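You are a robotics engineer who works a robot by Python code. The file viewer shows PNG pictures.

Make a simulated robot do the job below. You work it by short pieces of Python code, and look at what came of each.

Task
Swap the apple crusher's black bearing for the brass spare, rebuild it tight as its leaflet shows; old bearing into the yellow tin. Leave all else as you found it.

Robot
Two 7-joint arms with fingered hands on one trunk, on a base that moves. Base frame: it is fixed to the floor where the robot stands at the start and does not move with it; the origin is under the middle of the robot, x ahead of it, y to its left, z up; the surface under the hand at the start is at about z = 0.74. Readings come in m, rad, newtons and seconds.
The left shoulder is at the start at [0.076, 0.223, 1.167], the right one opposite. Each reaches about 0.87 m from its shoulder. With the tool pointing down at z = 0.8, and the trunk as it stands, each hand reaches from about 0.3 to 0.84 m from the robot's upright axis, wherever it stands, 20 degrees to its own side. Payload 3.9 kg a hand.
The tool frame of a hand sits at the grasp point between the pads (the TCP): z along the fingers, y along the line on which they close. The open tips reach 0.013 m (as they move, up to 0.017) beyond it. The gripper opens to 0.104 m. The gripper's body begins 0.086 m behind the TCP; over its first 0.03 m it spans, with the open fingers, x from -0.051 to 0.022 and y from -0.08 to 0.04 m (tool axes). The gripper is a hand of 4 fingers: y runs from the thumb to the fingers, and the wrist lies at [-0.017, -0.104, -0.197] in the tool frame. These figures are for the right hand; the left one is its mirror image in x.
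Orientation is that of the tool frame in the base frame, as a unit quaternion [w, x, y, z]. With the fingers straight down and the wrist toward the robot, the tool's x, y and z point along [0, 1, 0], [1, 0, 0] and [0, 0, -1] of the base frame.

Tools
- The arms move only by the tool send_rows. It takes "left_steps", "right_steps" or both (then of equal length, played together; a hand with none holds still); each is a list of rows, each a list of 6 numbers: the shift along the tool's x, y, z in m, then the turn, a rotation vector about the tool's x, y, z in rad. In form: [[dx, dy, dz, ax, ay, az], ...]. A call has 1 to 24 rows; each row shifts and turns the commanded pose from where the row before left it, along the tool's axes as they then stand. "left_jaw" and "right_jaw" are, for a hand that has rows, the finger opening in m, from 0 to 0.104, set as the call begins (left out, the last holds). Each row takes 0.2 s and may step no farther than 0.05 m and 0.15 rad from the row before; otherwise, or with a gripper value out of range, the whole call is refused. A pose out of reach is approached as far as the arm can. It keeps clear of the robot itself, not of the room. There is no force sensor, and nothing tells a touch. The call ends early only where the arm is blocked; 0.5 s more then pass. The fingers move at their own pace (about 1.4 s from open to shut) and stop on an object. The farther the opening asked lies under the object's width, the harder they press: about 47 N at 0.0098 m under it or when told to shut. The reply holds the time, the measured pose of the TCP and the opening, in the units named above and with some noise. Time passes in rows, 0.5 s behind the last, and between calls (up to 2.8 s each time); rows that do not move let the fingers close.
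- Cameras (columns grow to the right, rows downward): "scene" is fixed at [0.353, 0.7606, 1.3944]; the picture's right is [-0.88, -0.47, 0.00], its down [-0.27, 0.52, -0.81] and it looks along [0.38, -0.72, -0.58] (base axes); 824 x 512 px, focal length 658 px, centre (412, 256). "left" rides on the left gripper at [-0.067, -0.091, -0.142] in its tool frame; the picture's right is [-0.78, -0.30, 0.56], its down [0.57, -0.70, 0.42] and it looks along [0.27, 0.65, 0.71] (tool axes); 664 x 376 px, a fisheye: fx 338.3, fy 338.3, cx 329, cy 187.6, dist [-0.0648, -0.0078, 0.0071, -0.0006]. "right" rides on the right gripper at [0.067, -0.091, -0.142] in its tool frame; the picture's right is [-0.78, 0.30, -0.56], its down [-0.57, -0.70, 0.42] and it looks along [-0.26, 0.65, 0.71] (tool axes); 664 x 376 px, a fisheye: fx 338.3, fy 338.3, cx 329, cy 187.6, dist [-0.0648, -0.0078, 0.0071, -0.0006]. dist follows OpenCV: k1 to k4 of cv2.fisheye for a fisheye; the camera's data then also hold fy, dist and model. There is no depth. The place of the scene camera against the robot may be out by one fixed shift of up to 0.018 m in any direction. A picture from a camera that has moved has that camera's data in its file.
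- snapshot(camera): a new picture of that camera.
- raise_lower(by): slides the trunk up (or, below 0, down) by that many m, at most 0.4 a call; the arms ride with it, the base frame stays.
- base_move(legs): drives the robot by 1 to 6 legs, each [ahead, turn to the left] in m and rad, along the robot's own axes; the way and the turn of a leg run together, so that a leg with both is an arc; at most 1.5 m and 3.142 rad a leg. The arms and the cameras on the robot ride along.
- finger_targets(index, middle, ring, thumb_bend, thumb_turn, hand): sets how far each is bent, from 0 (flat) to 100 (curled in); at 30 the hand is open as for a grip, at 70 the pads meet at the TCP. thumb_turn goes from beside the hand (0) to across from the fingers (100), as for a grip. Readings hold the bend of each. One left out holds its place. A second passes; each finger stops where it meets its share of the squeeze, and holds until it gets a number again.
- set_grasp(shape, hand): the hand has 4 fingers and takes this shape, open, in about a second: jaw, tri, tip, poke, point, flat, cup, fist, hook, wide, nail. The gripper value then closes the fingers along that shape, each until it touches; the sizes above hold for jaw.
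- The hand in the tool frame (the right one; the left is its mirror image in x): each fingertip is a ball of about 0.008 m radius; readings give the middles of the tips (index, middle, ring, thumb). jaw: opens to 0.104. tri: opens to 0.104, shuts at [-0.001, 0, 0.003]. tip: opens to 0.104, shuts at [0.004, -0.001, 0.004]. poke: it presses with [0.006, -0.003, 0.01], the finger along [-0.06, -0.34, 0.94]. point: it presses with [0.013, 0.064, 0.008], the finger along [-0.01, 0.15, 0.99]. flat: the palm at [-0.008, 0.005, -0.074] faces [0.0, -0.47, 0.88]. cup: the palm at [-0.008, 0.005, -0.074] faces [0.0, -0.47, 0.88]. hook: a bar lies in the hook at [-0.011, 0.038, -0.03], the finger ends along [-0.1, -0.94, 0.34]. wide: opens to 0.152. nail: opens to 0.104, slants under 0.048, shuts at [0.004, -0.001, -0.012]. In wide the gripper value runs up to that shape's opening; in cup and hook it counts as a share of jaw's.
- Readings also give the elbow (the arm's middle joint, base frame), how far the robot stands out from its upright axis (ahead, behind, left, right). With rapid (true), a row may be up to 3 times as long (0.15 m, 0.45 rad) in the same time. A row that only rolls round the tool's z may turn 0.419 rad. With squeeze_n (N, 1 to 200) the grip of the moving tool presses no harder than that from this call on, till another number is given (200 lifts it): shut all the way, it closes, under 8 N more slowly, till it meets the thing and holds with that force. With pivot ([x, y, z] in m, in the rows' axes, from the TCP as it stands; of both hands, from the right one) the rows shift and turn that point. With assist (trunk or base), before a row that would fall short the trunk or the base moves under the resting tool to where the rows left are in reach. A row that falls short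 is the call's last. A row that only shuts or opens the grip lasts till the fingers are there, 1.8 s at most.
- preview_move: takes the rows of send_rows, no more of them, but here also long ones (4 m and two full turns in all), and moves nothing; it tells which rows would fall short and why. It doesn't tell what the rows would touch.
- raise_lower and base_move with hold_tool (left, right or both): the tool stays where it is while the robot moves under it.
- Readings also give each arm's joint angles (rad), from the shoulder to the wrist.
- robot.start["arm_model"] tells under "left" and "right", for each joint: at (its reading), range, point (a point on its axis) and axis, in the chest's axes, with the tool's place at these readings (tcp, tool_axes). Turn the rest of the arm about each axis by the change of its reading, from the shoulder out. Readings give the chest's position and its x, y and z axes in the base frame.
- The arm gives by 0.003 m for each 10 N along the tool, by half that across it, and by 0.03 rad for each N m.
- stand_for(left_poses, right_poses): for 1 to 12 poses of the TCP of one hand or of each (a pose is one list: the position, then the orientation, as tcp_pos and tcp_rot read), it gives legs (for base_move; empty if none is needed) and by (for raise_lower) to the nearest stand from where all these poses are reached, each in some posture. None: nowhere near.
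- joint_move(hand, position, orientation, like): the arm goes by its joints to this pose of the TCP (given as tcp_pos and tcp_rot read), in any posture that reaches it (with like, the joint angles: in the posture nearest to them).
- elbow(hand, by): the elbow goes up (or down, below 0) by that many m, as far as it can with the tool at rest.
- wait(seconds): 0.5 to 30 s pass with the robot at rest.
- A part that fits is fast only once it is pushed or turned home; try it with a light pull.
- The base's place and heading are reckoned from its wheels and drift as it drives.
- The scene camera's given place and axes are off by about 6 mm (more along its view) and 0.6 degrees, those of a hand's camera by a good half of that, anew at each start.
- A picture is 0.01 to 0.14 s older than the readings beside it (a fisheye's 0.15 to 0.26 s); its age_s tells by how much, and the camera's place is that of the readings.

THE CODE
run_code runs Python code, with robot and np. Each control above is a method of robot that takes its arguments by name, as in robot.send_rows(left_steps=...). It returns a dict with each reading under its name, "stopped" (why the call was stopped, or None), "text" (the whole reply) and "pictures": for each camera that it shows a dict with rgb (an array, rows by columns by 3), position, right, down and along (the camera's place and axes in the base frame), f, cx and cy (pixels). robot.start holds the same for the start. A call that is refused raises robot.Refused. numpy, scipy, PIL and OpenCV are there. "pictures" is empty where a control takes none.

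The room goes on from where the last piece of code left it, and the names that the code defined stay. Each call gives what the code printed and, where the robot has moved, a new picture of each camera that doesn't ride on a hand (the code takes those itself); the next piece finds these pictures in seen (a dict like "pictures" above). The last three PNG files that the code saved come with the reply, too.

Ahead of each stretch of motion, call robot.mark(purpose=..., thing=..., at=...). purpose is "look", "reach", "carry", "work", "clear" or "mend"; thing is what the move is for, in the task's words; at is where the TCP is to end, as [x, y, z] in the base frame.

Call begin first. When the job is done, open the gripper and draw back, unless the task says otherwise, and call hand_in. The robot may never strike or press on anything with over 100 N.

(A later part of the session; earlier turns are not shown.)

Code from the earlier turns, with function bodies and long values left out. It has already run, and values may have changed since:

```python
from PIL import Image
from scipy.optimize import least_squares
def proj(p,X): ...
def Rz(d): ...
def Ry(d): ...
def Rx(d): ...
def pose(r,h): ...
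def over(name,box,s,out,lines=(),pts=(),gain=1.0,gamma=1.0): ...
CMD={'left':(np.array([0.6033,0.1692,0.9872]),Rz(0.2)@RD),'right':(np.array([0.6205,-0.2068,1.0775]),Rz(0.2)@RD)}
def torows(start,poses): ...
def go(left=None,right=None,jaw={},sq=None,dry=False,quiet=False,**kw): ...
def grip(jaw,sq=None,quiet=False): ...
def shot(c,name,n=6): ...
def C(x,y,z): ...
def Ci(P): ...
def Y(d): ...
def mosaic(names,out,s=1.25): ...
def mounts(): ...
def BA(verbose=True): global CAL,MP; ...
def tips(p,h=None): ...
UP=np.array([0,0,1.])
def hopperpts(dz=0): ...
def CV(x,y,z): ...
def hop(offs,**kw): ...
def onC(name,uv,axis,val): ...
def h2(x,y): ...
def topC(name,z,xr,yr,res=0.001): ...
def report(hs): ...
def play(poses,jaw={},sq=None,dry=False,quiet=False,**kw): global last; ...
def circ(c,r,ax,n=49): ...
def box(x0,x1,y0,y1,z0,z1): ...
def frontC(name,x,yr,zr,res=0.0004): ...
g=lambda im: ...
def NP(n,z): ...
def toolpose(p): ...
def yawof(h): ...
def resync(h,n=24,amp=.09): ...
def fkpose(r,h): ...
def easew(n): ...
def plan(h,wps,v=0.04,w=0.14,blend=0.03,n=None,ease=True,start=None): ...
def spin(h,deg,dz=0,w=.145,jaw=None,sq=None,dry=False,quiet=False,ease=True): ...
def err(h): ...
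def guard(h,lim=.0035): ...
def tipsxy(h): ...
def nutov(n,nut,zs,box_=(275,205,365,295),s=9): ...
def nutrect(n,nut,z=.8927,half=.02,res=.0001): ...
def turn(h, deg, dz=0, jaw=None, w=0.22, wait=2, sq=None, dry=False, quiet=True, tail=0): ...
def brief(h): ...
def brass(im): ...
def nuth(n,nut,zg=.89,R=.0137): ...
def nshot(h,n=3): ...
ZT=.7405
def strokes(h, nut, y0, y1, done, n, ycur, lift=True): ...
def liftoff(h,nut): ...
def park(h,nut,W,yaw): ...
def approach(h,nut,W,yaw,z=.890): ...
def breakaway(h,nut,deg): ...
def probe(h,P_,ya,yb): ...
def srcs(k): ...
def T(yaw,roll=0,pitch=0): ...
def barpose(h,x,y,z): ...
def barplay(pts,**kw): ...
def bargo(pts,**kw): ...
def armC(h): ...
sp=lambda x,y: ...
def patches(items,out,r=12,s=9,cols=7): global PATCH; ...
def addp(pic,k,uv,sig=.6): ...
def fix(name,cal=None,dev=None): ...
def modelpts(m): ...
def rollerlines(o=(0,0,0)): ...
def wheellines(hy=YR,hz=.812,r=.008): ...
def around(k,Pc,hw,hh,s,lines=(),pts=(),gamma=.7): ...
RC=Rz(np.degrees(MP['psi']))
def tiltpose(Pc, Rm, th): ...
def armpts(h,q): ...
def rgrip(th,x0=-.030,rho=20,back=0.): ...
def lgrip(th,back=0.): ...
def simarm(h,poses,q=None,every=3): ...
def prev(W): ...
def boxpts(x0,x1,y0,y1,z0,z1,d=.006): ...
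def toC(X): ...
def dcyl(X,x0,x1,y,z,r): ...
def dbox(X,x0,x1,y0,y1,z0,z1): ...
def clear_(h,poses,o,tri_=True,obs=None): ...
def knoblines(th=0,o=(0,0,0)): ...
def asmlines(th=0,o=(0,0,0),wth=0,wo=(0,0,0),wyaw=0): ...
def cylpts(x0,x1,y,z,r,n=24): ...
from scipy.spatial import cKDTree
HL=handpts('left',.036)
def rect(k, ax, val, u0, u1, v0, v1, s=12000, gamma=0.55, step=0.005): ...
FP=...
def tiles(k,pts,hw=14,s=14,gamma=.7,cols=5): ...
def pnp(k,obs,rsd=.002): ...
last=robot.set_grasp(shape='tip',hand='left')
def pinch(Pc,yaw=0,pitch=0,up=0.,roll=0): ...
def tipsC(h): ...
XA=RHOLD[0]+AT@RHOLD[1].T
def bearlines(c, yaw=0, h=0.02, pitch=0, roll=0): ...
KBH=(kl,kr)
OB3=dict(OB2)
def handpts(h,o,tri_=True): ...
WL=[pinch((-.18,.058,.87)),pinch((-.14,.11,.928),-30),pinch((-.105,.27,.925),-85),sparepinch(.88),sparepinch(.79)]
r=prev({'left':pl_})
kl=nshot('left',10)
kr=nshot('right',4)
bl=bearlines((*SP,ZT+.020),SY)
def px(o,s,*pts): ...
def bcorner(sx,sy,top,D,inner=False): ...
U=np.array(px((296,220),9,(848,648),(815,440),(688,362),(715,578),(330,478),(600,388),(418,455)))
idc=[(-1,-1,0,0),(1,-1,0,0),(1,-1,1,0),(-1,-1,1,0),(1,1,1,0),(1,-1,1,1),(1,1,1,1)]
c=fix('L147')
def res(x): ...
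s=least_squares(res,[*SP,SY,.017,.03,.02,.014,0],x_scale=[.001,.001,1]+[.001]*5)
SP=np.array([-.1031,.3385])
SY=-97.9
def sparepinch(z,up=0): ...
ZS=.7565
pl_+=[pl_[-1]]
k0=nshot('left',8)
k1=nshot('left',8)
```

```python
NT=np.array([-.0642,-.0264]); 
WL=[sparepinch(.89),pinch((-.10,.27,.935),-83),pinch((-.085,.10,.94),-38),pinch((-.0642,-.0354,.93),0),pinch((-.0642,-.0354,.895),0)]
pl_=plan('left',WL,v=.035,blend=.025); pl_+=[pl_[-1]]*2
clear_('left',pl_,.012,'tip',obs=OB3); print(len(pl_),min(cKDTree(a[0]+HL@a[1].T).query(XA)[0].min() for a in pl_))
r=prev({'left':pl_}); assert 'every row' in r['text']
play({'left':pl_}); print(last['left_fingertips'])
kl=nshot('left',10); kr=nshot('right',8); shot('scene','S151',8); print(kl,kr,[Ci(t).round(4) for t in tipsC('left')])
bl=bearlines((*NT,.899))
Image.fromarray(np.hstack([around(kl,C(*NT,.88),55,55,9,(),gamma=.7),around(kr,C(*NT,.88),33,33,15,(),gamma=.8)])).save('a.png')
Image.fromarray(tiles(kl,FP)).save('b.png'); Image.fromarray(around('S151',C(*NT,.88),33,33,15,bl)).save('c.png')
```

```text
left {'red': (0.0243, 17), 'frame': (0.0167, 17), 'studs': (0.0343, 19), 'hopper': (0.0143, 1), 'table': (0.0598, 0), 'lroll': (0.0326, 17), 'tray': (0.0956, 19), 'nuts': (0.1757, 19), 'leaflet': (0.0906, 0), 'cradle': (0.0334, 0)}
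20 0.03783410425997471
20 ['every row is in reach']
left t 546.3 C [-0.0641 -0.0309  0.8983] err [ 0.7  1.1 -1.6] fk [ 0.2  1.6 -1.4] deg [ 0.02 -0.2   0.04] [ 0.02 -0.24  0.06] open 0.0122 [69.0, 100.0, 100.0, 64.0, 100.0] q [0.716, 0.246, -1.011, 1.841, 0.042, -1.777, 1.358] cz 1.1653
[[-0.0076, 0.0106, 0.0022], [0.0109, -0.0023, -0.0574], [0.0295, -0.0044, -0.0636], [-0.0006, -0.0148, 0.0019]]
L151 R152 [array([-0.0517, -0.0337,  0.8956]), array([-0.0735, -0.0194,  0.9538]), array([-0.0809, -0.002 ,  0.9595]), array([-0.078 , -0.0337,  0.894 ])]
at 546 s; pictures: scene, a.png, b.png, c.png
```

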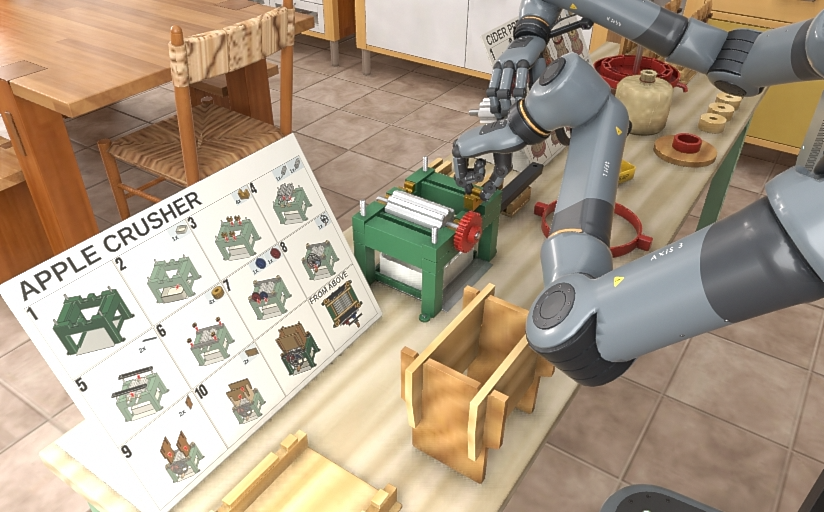

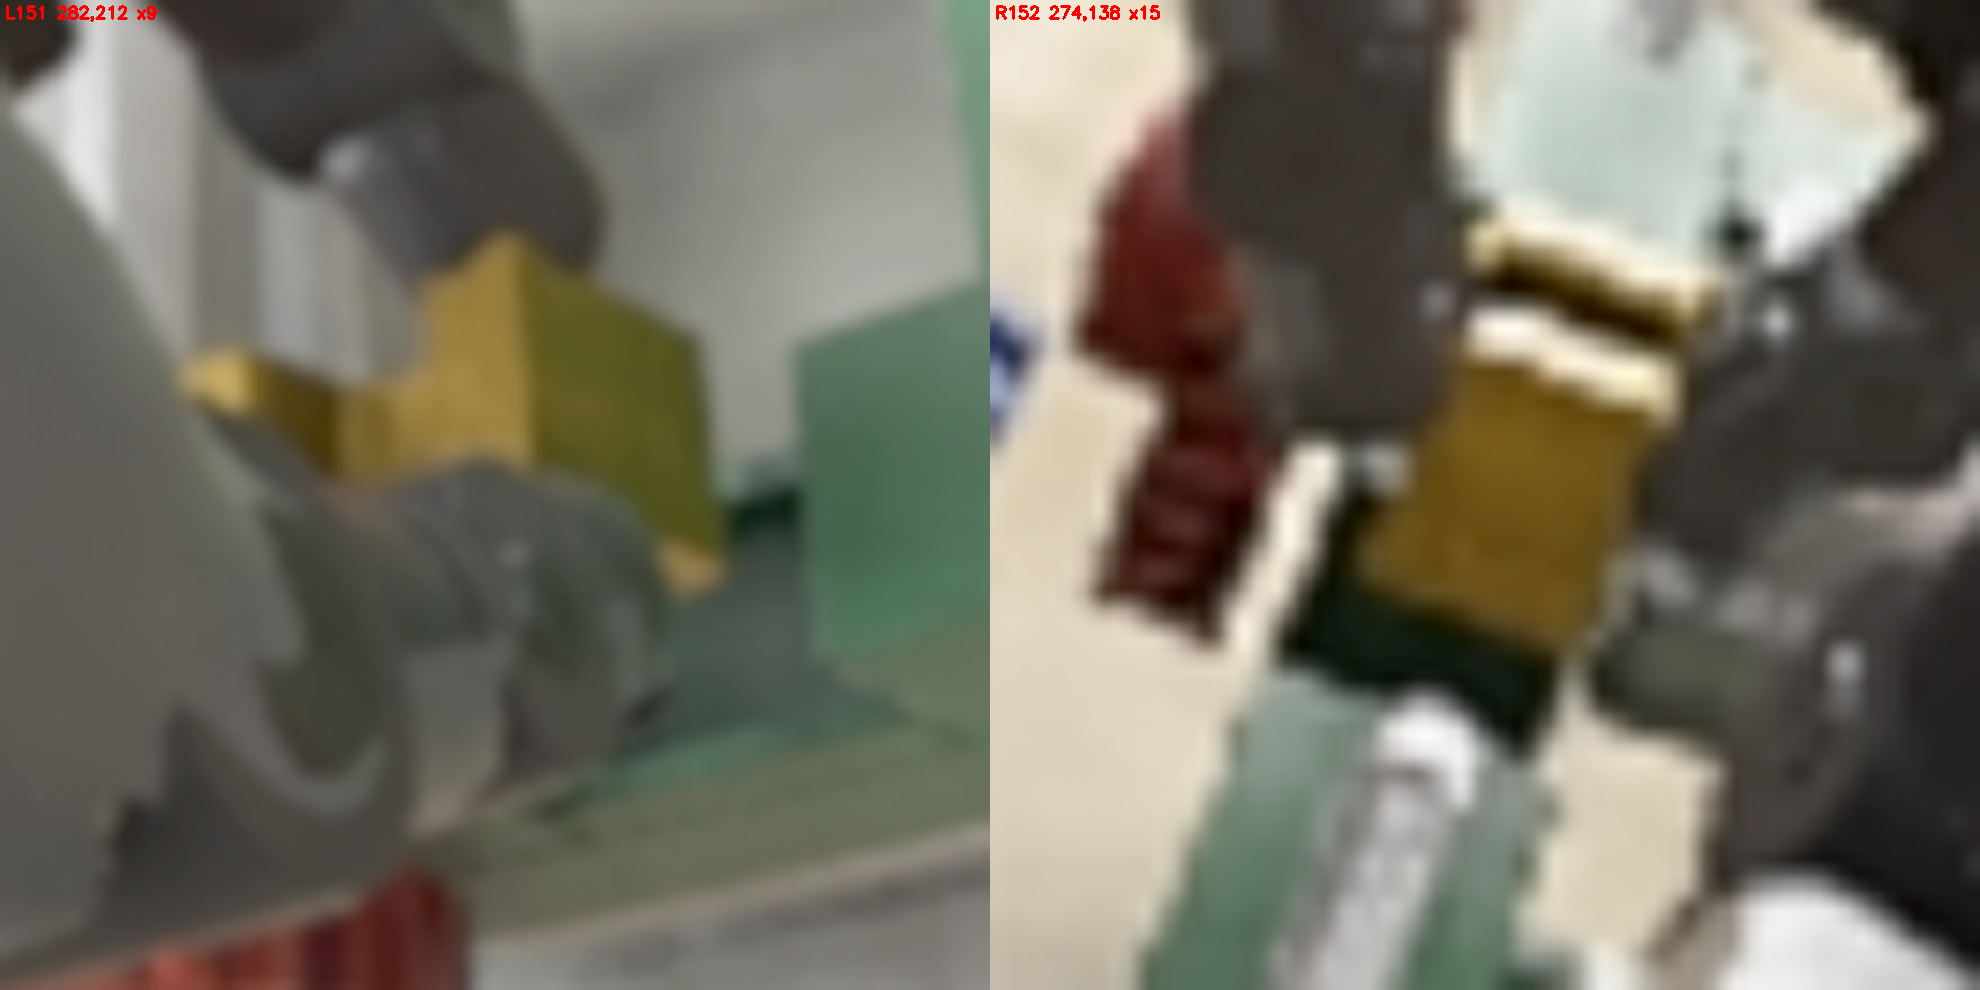

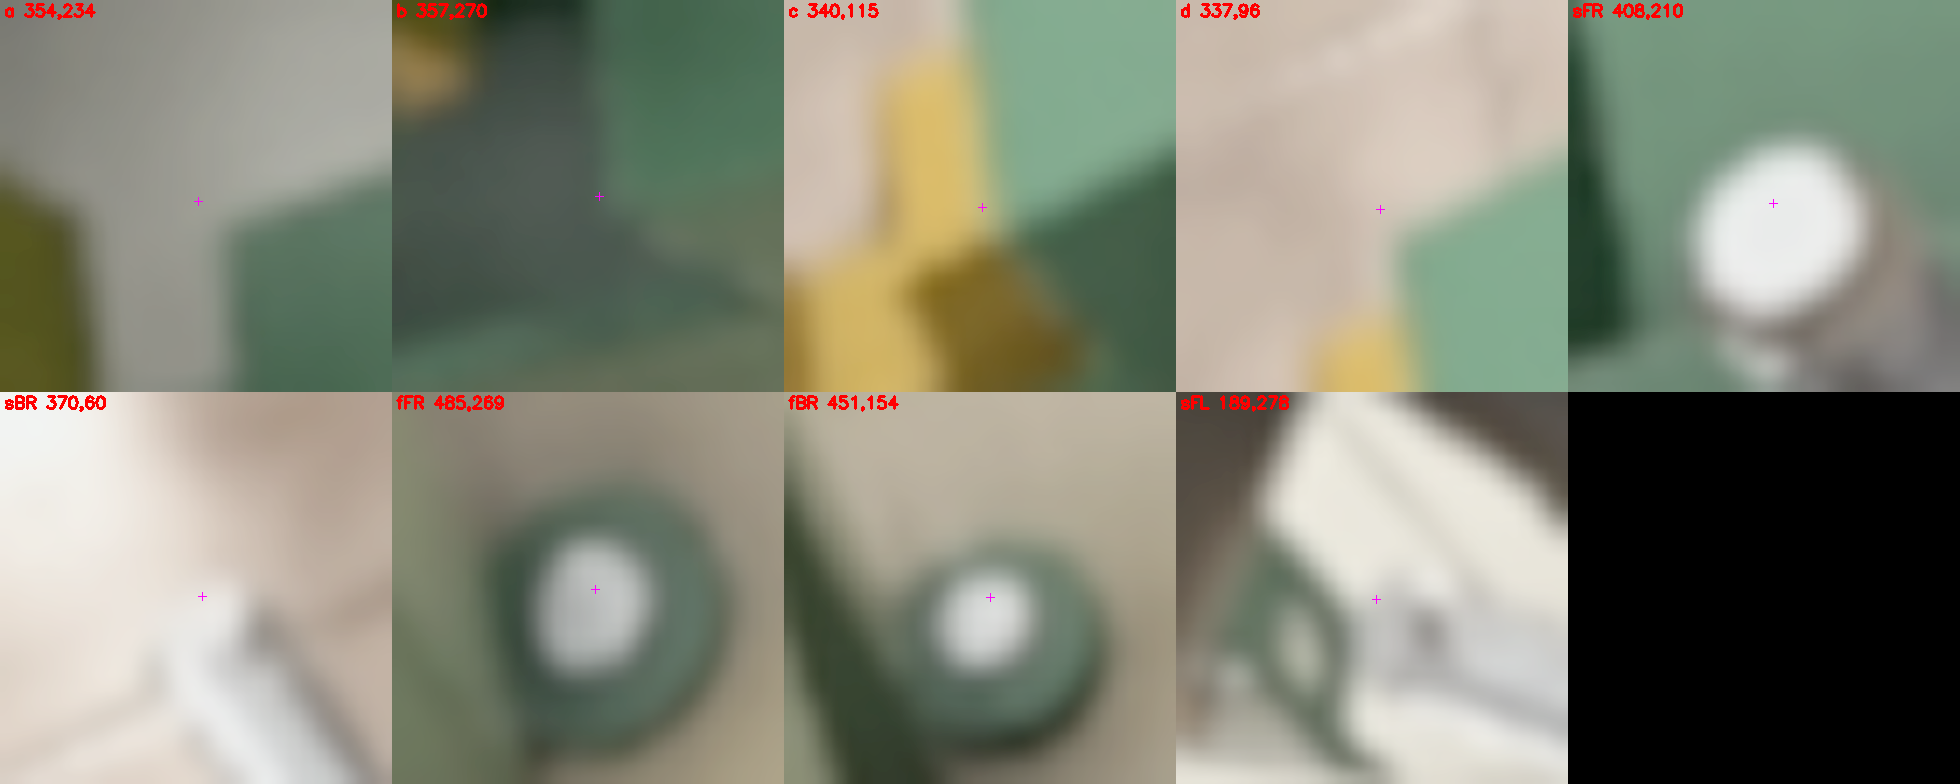

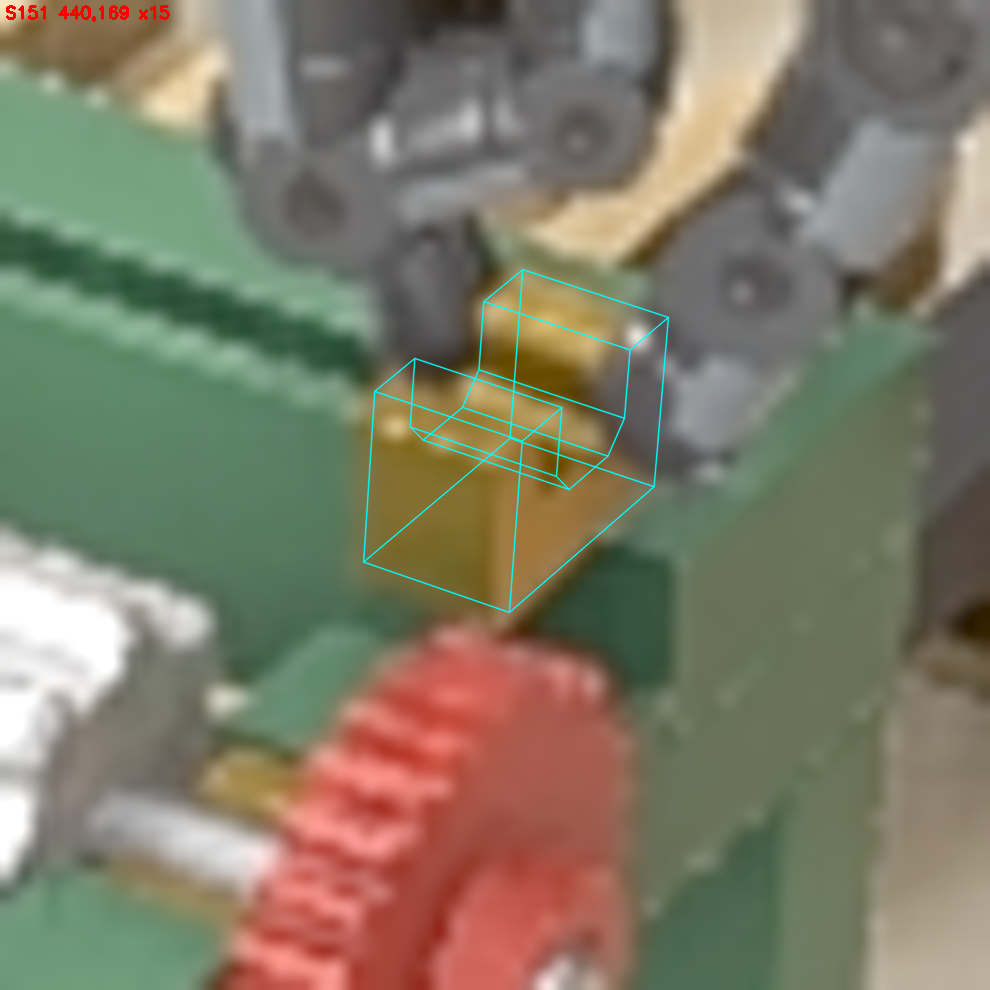

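```python
Pt=pnp('L151',{'a':(369.6,250.1),'b':(372.2,284.9),'c':(355.1,131.6),'d':(352.1,112.5),'sFR':(422.5,226.1),'fFR':(498.8,283.8),'fBR':(464.9,169.6),'sFL':(203.4,294.4)})
DB=np.array([.0166,.0296,.0203,.0149])
def fitbear(obs,x0,offs={}):
    cs={k:fix(k) for k in obs}
    def res(x):
        M=Rz(x[3])@Ry(x[4])@Rx(x[5]); r=[]
        for k,(ids,U,sd) in obs.items():
            X=np.array([C(*(x[:3]+M@bcorner(a,b,t,DB,i))) for a,b,t,i in ids]); r.append(((proj(cs[k],X)+offs.get(k,0)-np.array(U))/sd).ravel())
        return np.concatenate(r+[x[3:]/6])
    s=least_squares(res,x0,x_scale=[.001]*3+[1]*3,loss='soft_l1'); sd=np.sqrt(np.diag(np.linalg.inv(s.jac.T@s.jac)))
    x=s.x; M=Rz(x[3])@Ry(x[4])@Rx(x[5]); print('top',x[:3].round(4),'ypr',x[3:].round(1),'sd',(sd*[1e3,1e3,1e3,1,1,1]).round(1),'bottom',(x[:3]+M@[0,0,-DB[2]]).round(4),'maxres',np.abs(s.fun).max().round(1)); return x
oR=np.array(px((274,138),15,(285,665),(550,760),(438,745)))-proj(fix('R152'),np.array([C(*FP[n]) for n in('b','a','sFR')])); print(oR.round(1))
oS=np.array(px((440,169),15,(675,562)))-proj(fix('S151'),np.array([C(*FP['b'])])); print(oS.round(1))
obs={'L151':([(1,-1,1,0),(1,-1,0,0),(-1,-1,0,0),(1,-1,1,1),(1,1,1,1)],px((282,212),9,(513,230),(697,335),(727,582),(424,290),(245,347)),.6),
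     'R152':([(-1,-1,0,0),(1,-1,0,0),(-1,-1,1,0),(1,-1,1,0),(-1,1,1,0),(1,1,1,0)],px((274,138),15,(365,582),(585,660),(472,345),(682,418),(488,212),(732,282)),.8),
     'S151':([(-1,1,0,0),(1,1,0,0),(-1,1,1,0),(1,1,1,0)],px((440,169),15,(490,628),(350,578),(495,460),(358,412)),.8)}
xb=fitbear(obs,np.r_[NT,.898,0,0,0],{'R152':oR.mean(0),'S151':oS[0]})
_=fitbear({'L151':obs['L151']},np.r_[NT,.898,0,0,0])
M=bearlines(xb[:3],xb[3],.0203,xb[4],xb[5]); nl=box(-.0729,-.0555,-.0422,-.0106,.8535,.8697)
Image.fromarray(np.hstack([around('L151',C(*NT,.88),55,55,9,M+nl,gamma=.7),around('R152',C(*NT,.88),33,33,15,M+nl,gamma=.8)])).save('a.png')
```

```text
L151 shift mm [ 0.5 -0.3  1.8] deg [-0.04 -0.04 -0.07] res 1.0 TCP true [-0.0638 -0.0299  0.8986] cmd [-0.0641 -0.0309  0.8983]
[[-0.2 -0.3]
 [-2.4 -1.8]
 [-1.5 -0.5]]
[[-0.3 -0.5]]
top [-0.0632 -0.0239  0.8972] ypr [ 0.7 -0.8 -4.7] sd [0.3 0.3 0.4 1.1 1.3 1.1] bottom [-0.0629 -0.0256  0.877 ] maxres 2.9
top [-0.0641 -0.0246  0.8984] ypr [-0.  -1.5 -4.5] sd [1.5 1.5 2.6 2.1 2.8 1.7] bottom [-0.0635 -0.0262  0.8782] maxres 2.3
at 546 s; pictures: a.png
```

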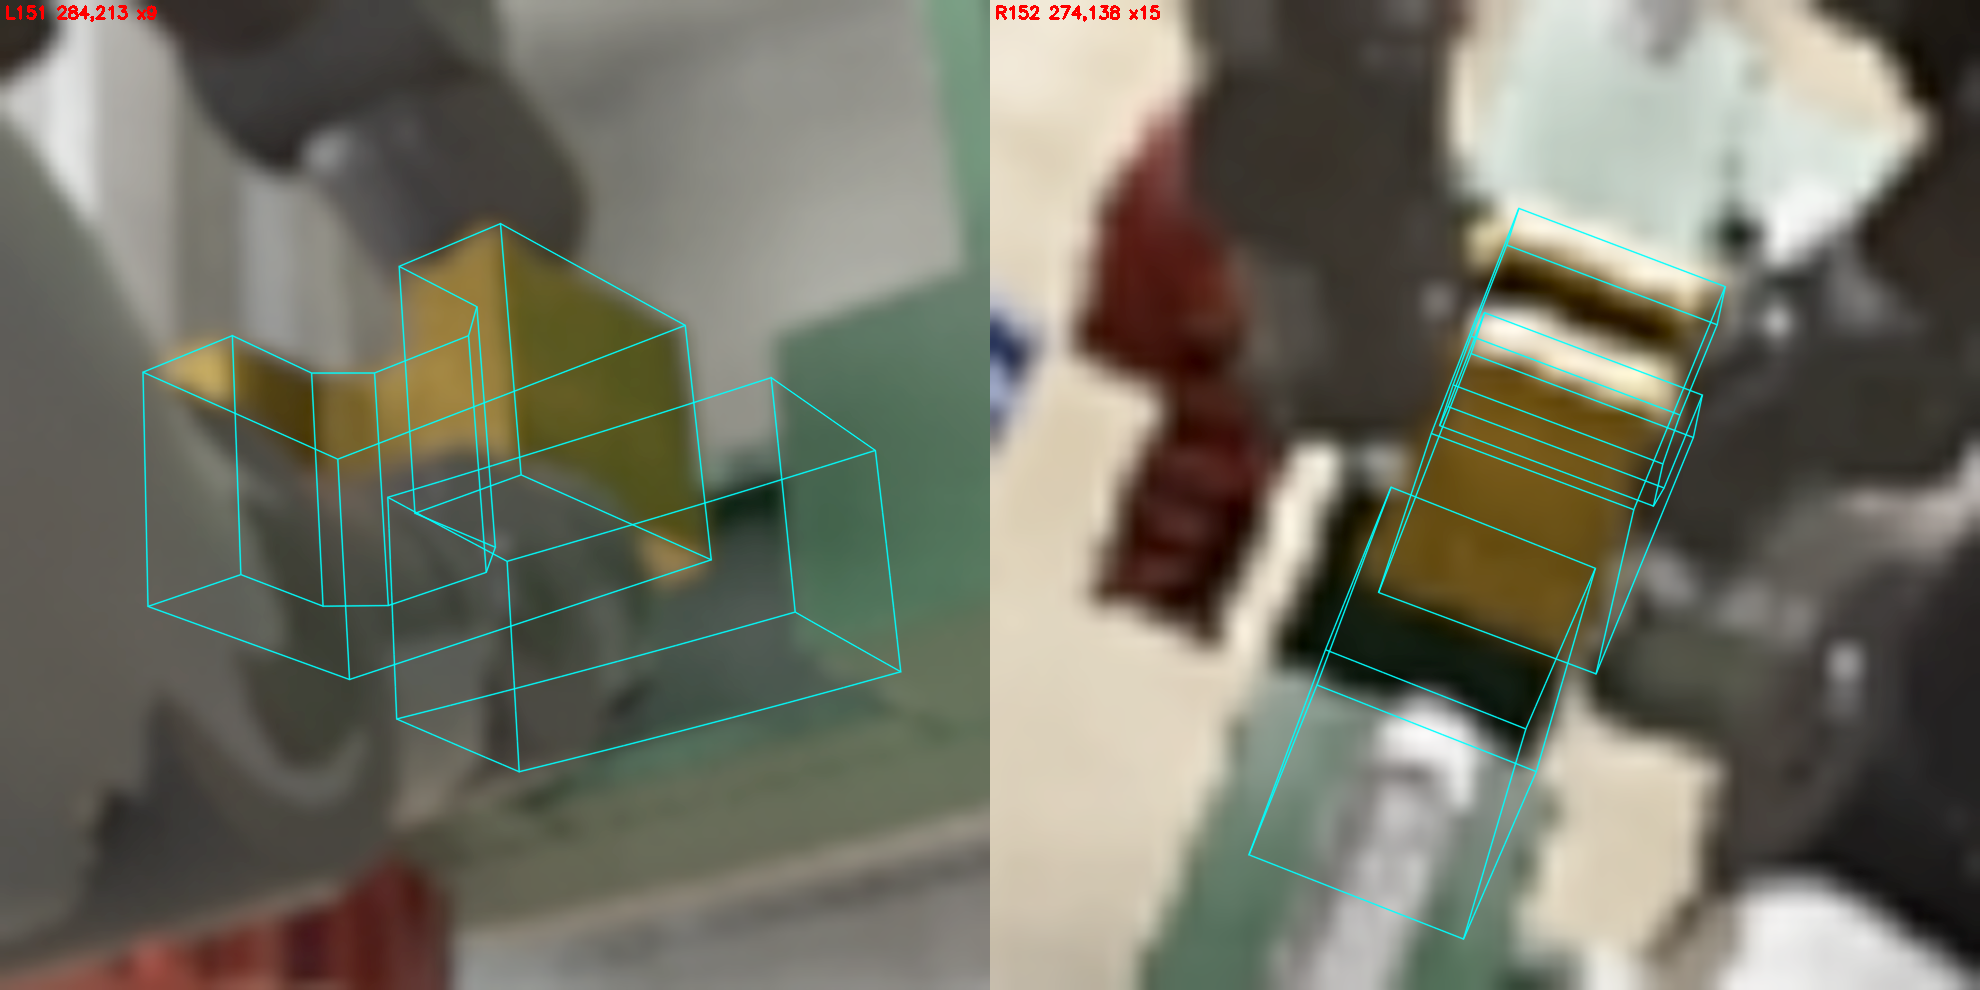

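```python
Rb=RC@Rz(.4)@Ry(-.9)@Rx(-4.6); Pb=C(-.0631,-.0258,.8773); H0=CMD['left']
def bpose(zb,dx=0,dy=0,yaw=0,pitch=0,roll=0):
    Q=RC@Rz(yaw)@Ry(pitch)@Rx(roll)@Rb.T
    return C(NT[0]+dx,NT[1]+dy,zb)+Q@(H0[0]-Pb),Q@H0[1]
print(Ci(bpose(.8467)[0]))
play({'left':[bpose(z) for z in(.8755,.8725,.869,.864,.859,.856,.856,.856)]}); print(last['left_fingertips'])
kl=nshot('left',10); kr=nshot('right',8); shot('scene','S153',8); print(kl,kr,[Ci(t).round(4) for t in tipsC('left')])
M=bearlines((*NT,.856+.0203),0,.0203)
Image.fromarray(np.hstack([around(kl,C(*NT,.865),55,55,9,M,[C(*FP['a']),C(*FP['b'])],gamma=.7),around(kr,C(*NT,.865),33,33,15,(),gamma=.8)])).save('a.png')
Image.fromarray(np.hstack([rect(kr,1,-.0412,-.085,-.04,.845,.89,s=16000),rect('S153',1,-.0412,-.085,-.04,.845,.89,s=16000)])).save('b.png')
```

```text
[-0.0649 -0.0331  0.8673]
left t 548.4 C [-0.0649 -0.0331  0.8766] err [-0.9  0.2  0.2] fk [0.1 1.2 0.1] deg [-0.14  0.05  0.16] [-0.11 -0.12  0.2 ] open 0.0122 [69.0, 100.0, 100.0, 64.0, 100.0] q [0.733, 0.22, -1.061, 1.768, 0.026, -1.789, 1.349] cz 1.1653
[[-0.0076, 0.0106, 0.0022], [0.0109, -0.0023, -0.0574], [0.0295, -0.0044, -0.0636], [-0.0006, -0.0148, 0.0019]]
L153 R154 [array([-0.0526, -0.0363,  0.8748]), array([-0.0732, -0.0265,  0.9343]), array([-0.0805, -0.0096,  0.9414]), array([-0.0789, -0.0361,  0.8736])]
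at 548 s; pictures: scene, a.png, b.png
```

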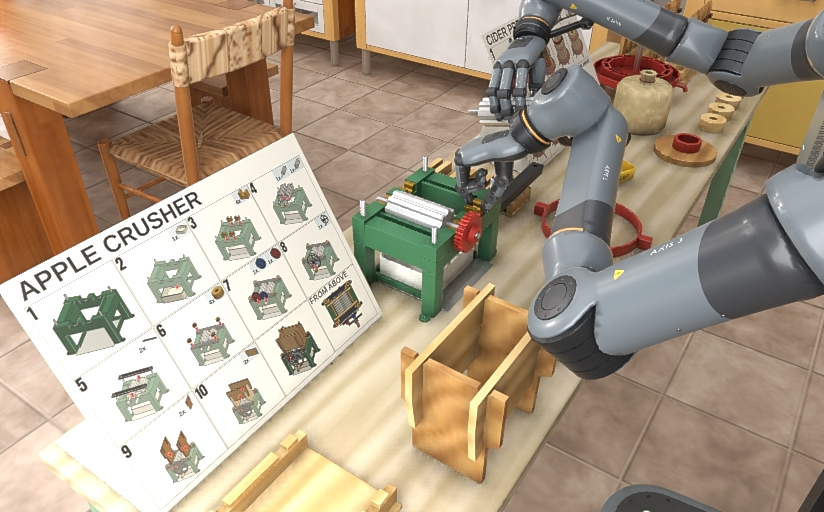

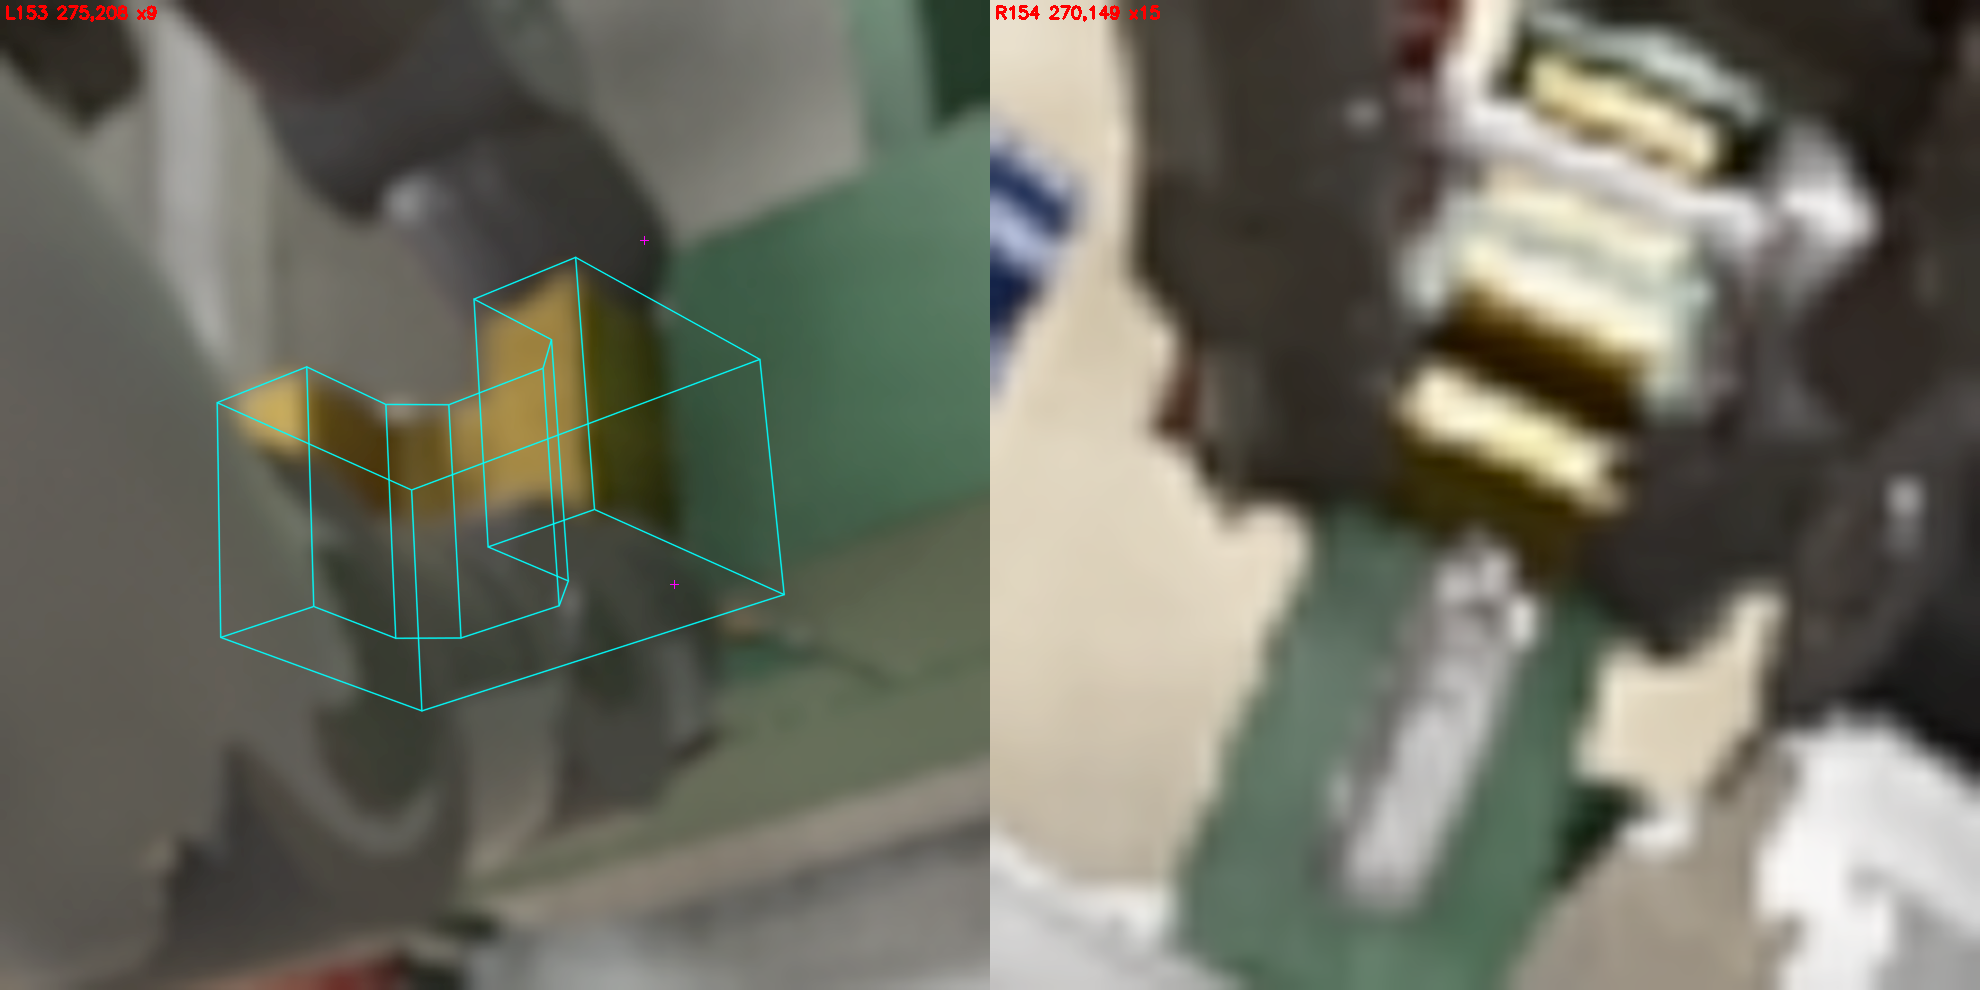

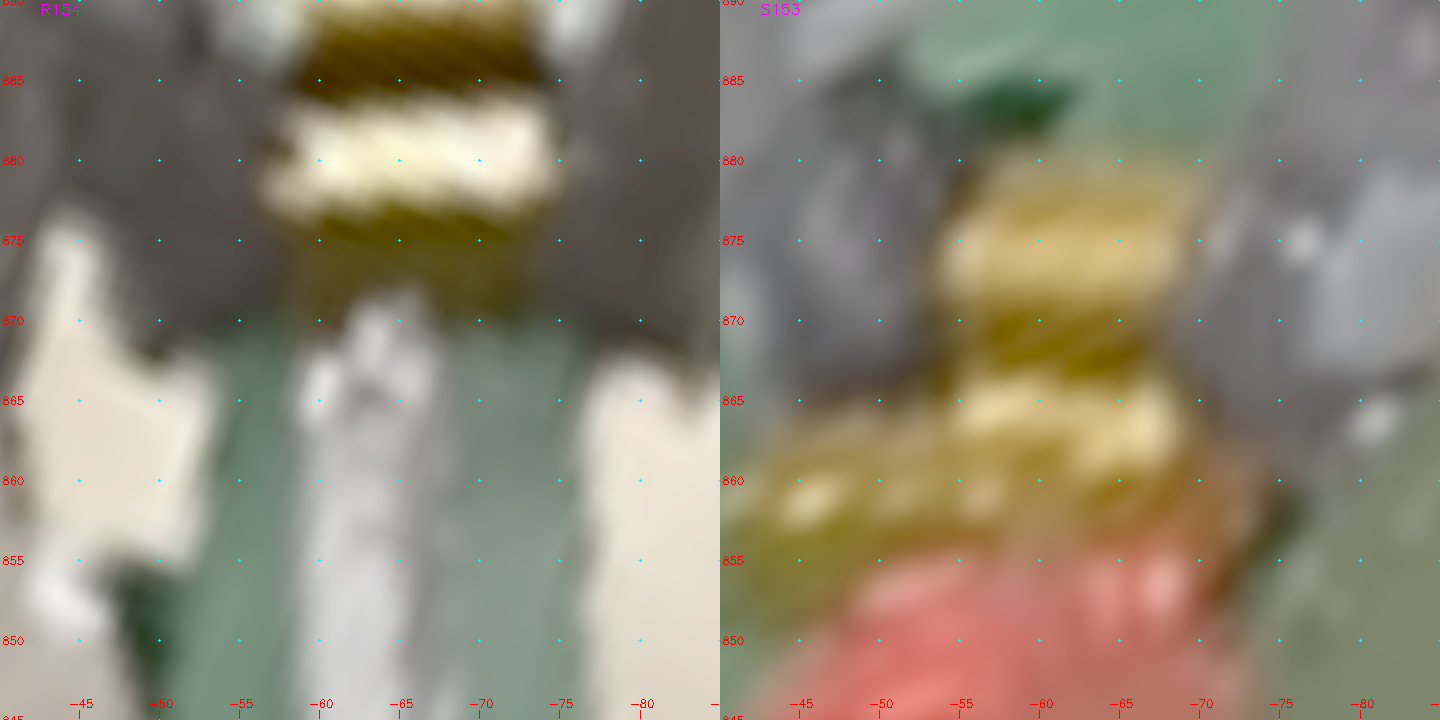

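```python
play({'left':[bpose(z,.0004,.0003) for z in(.8545,.853,.851,.849,.8475,.847,.847)]}); print(last['left_fingertips'])
kl=nshot('left',10); kr=nshot('right',8); shot('scene','S155',8); print(kl,kr,[Ci(t).round(4) for t in tipsC('left')])
M=bearlines((*NT,.867),0,.0203)
Image.fromarray(np.hstack([around(kl,C(*NT,.865),55,55,9,(),[C(*FP['a']),C(*FP['b'])],gamma=.7),around(kr,C(*NT,.865),33,33,15,(),gamma=.8)])).save('a.png')
Image.fromarray(np.hstack([rect(kr,1,-.0114,-.085,-.04,.845,.89,s=14000),rect('R133',1,-.0114,-.085,-.04,.845,.89,s=14000),rect('S155',1,-.0412,-.085,-.04,.845,.89,s=14000)])).save('b.png')
```

```text
left t 550.3 C [-0.0645 -0.0328  0.8676] err [0.4 0.6 0.4] fk [0.2 0.4 1.3] deg [-0.21 -0.04  0.16] [-0.16 -0.08  0.2 ] open 0.0122 [69.0, 100.0, 100.0, 64.0, 100.0] q [0.724, 0.22, -1.07, 1.754, 0.019, -1.77, 1.356] cz 1.1659
[[-0.0076, 0.0106, 0.0022], [0.0109, -0.0023, -0.0574], [0.0295, -0.0044, -0.0636], [-0.0006, -0.0148, 0.0019]]
L155 R156 [array([-0.0521, -0.0368,  0.867 ]), array([-0.0726, -0.0269,  0.9265]), array([-0.0799, -0.01  ,  0.9336]), array([-0.0784, -0.0366,  0.8659])]
at 550 s; pictures: scene, a.png, b.png
```

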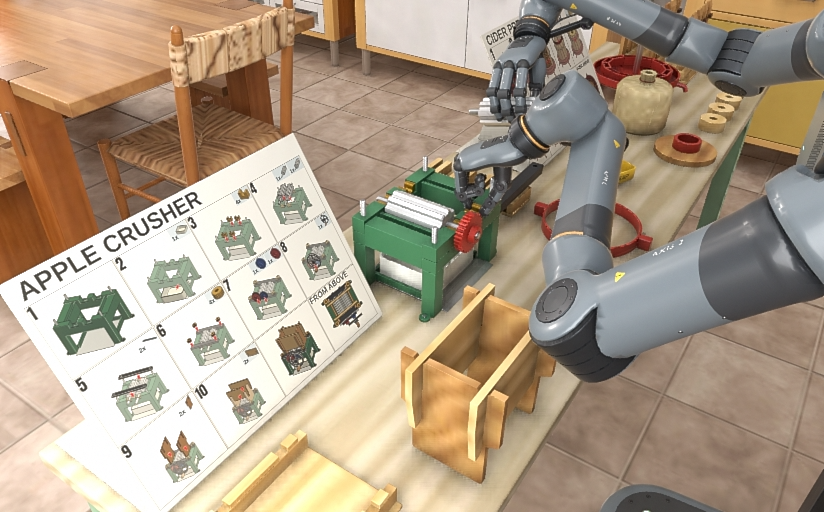

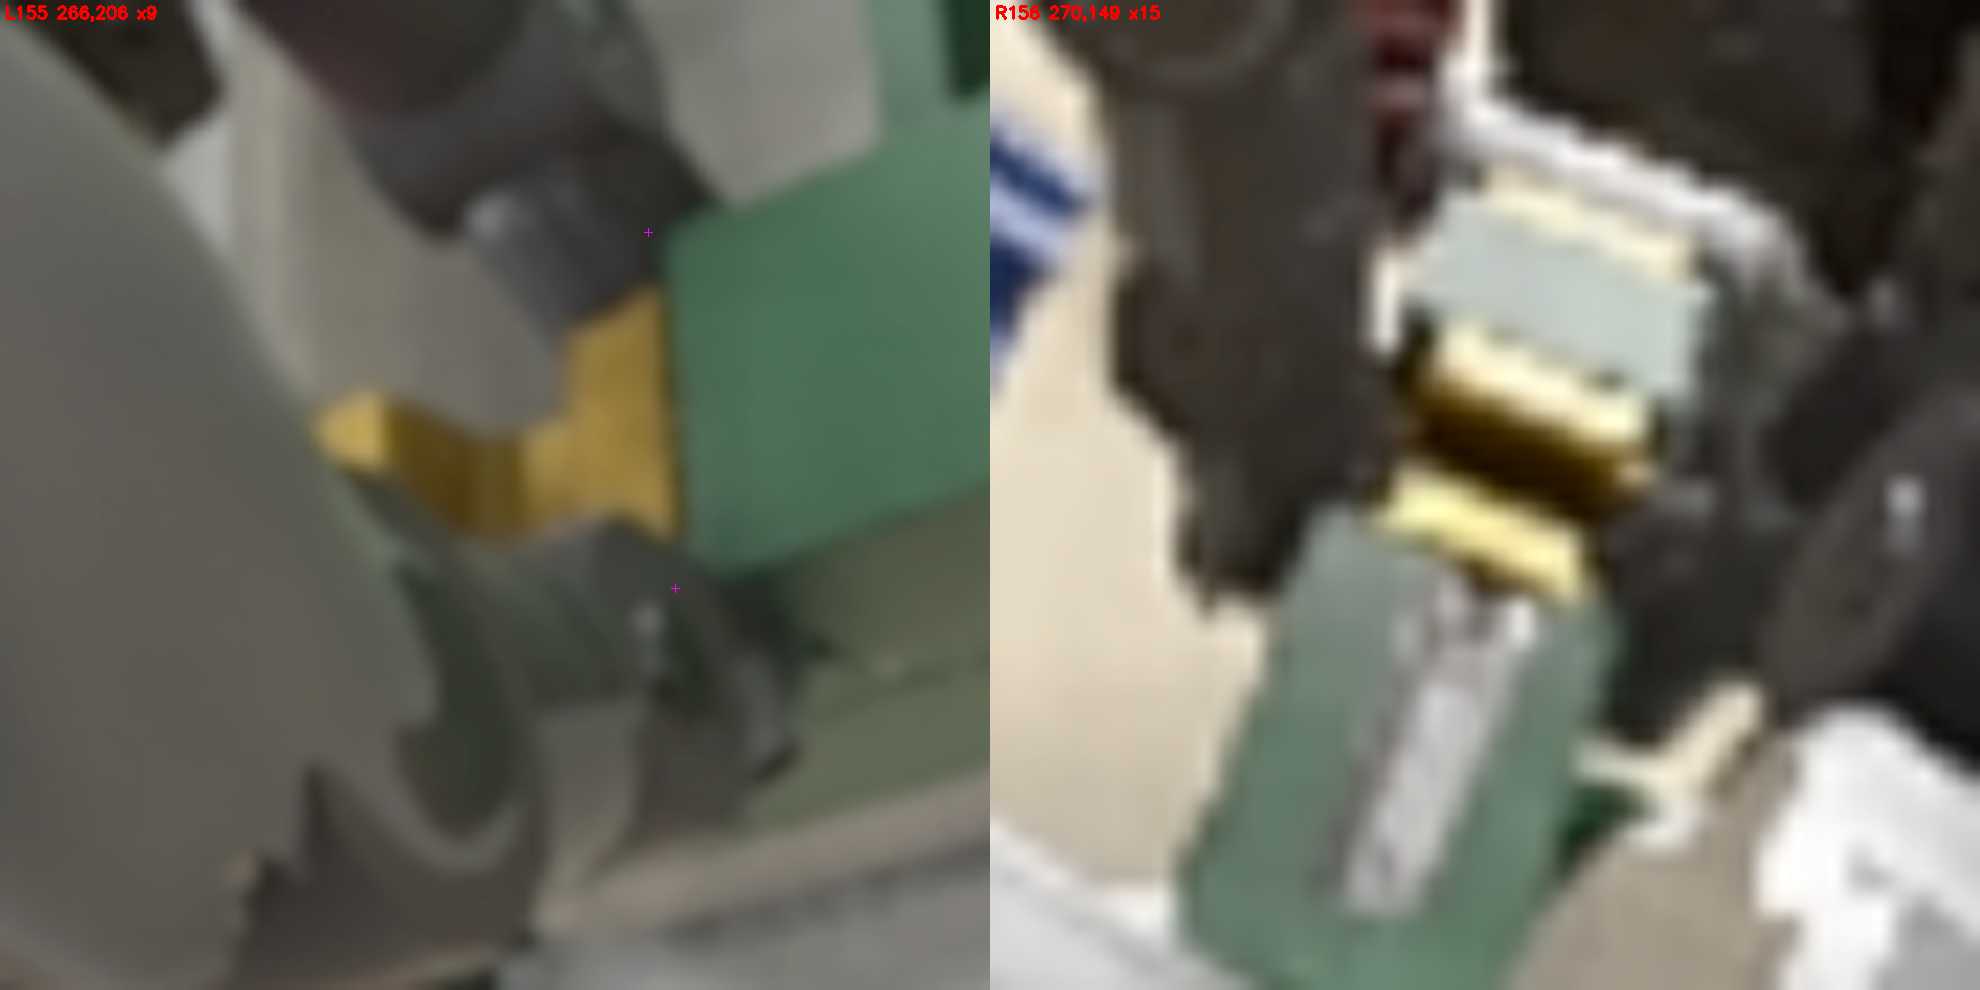

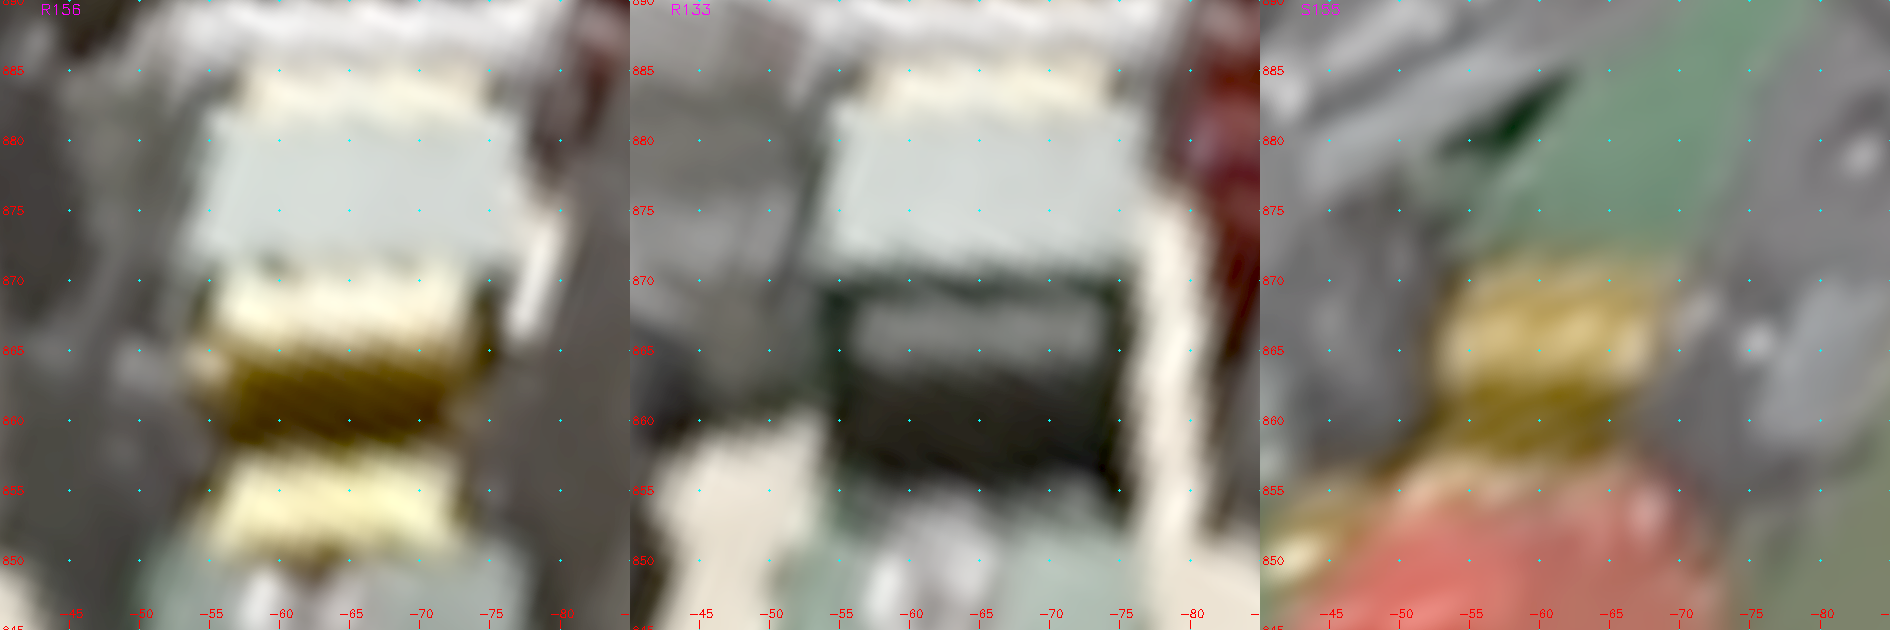

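```python
play({'left':[bpose(z,.0004,.0003) for z in(.846,.845)]},quiet=True); report(['left'])
robot.mark(purpose='clear',thing='brass spare bearing',at=[float(v) for v in C(-.075,-.02,.925)])
a=CMD['left']; pl_=[a,a]+plan('left',[(a[0]+.035*UP,a[1]),(C(-.072,-.022,.925),Y(0))],v=.025,blend=.012); pl_+=[pl_[-1]]*2
play({'left':pl_},jaw={'left':.034})
kl=nshot('left',10); kr=nshot('right',8); shot('scene','S157',8); print(kl,kr)
Image.fromarray(np.hstack([around(kl,C(*NT,.862),35,35,14,gamma=.7),around('L131',C(*NT,.862),35,35,14,gamma=.55)])).save('a.png')
Image.fromarray(np.hstack([rect(kr,1,-.0114,-.085,-.04,.845,.89,s=14000),rect('R130',1,-.0114,-.085,-.04,.845,.89,s=14000)])).save('b.png')
Image.fromarray(np.hstack([over(k,(448,183,498,233),16,None,gamma=.6) for k in('S157','S131')])).save('c.png')
```

```text
left t 551.2 C [-0.0645 -0.0328  0.8656] err [-1.1  1.9  0.3] fk [-0.6 -0.4  2.7] deg [-0.14  0.05  0.16] [-0.21 -0.05  0.06] open 0.0122 [69.0, 100.0, 100.0, 64.0, 100.0] q [0.733, 0.23, -1.084, 1.756, 0.033, -1.765, 1.372] cz 1.1675
left t 554.5 C [-0.072 -0.022  0.925] err [0.7 1.4 0.7] fk [-0.4  1.7  0.8] deg [ 0.07 -0.25  0.11] [ 0.12 -0.29  0.18] open 0.0364 [58.0, 93.0, 95.0, 56.0, 100.0] q [0.724, 0.325, -0.918, 1.965, 0.227, -1.73, 1.096] cz 1.1668
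L157 R158
at 554 s; pictures: scene, a.png, b.png, c.png
```

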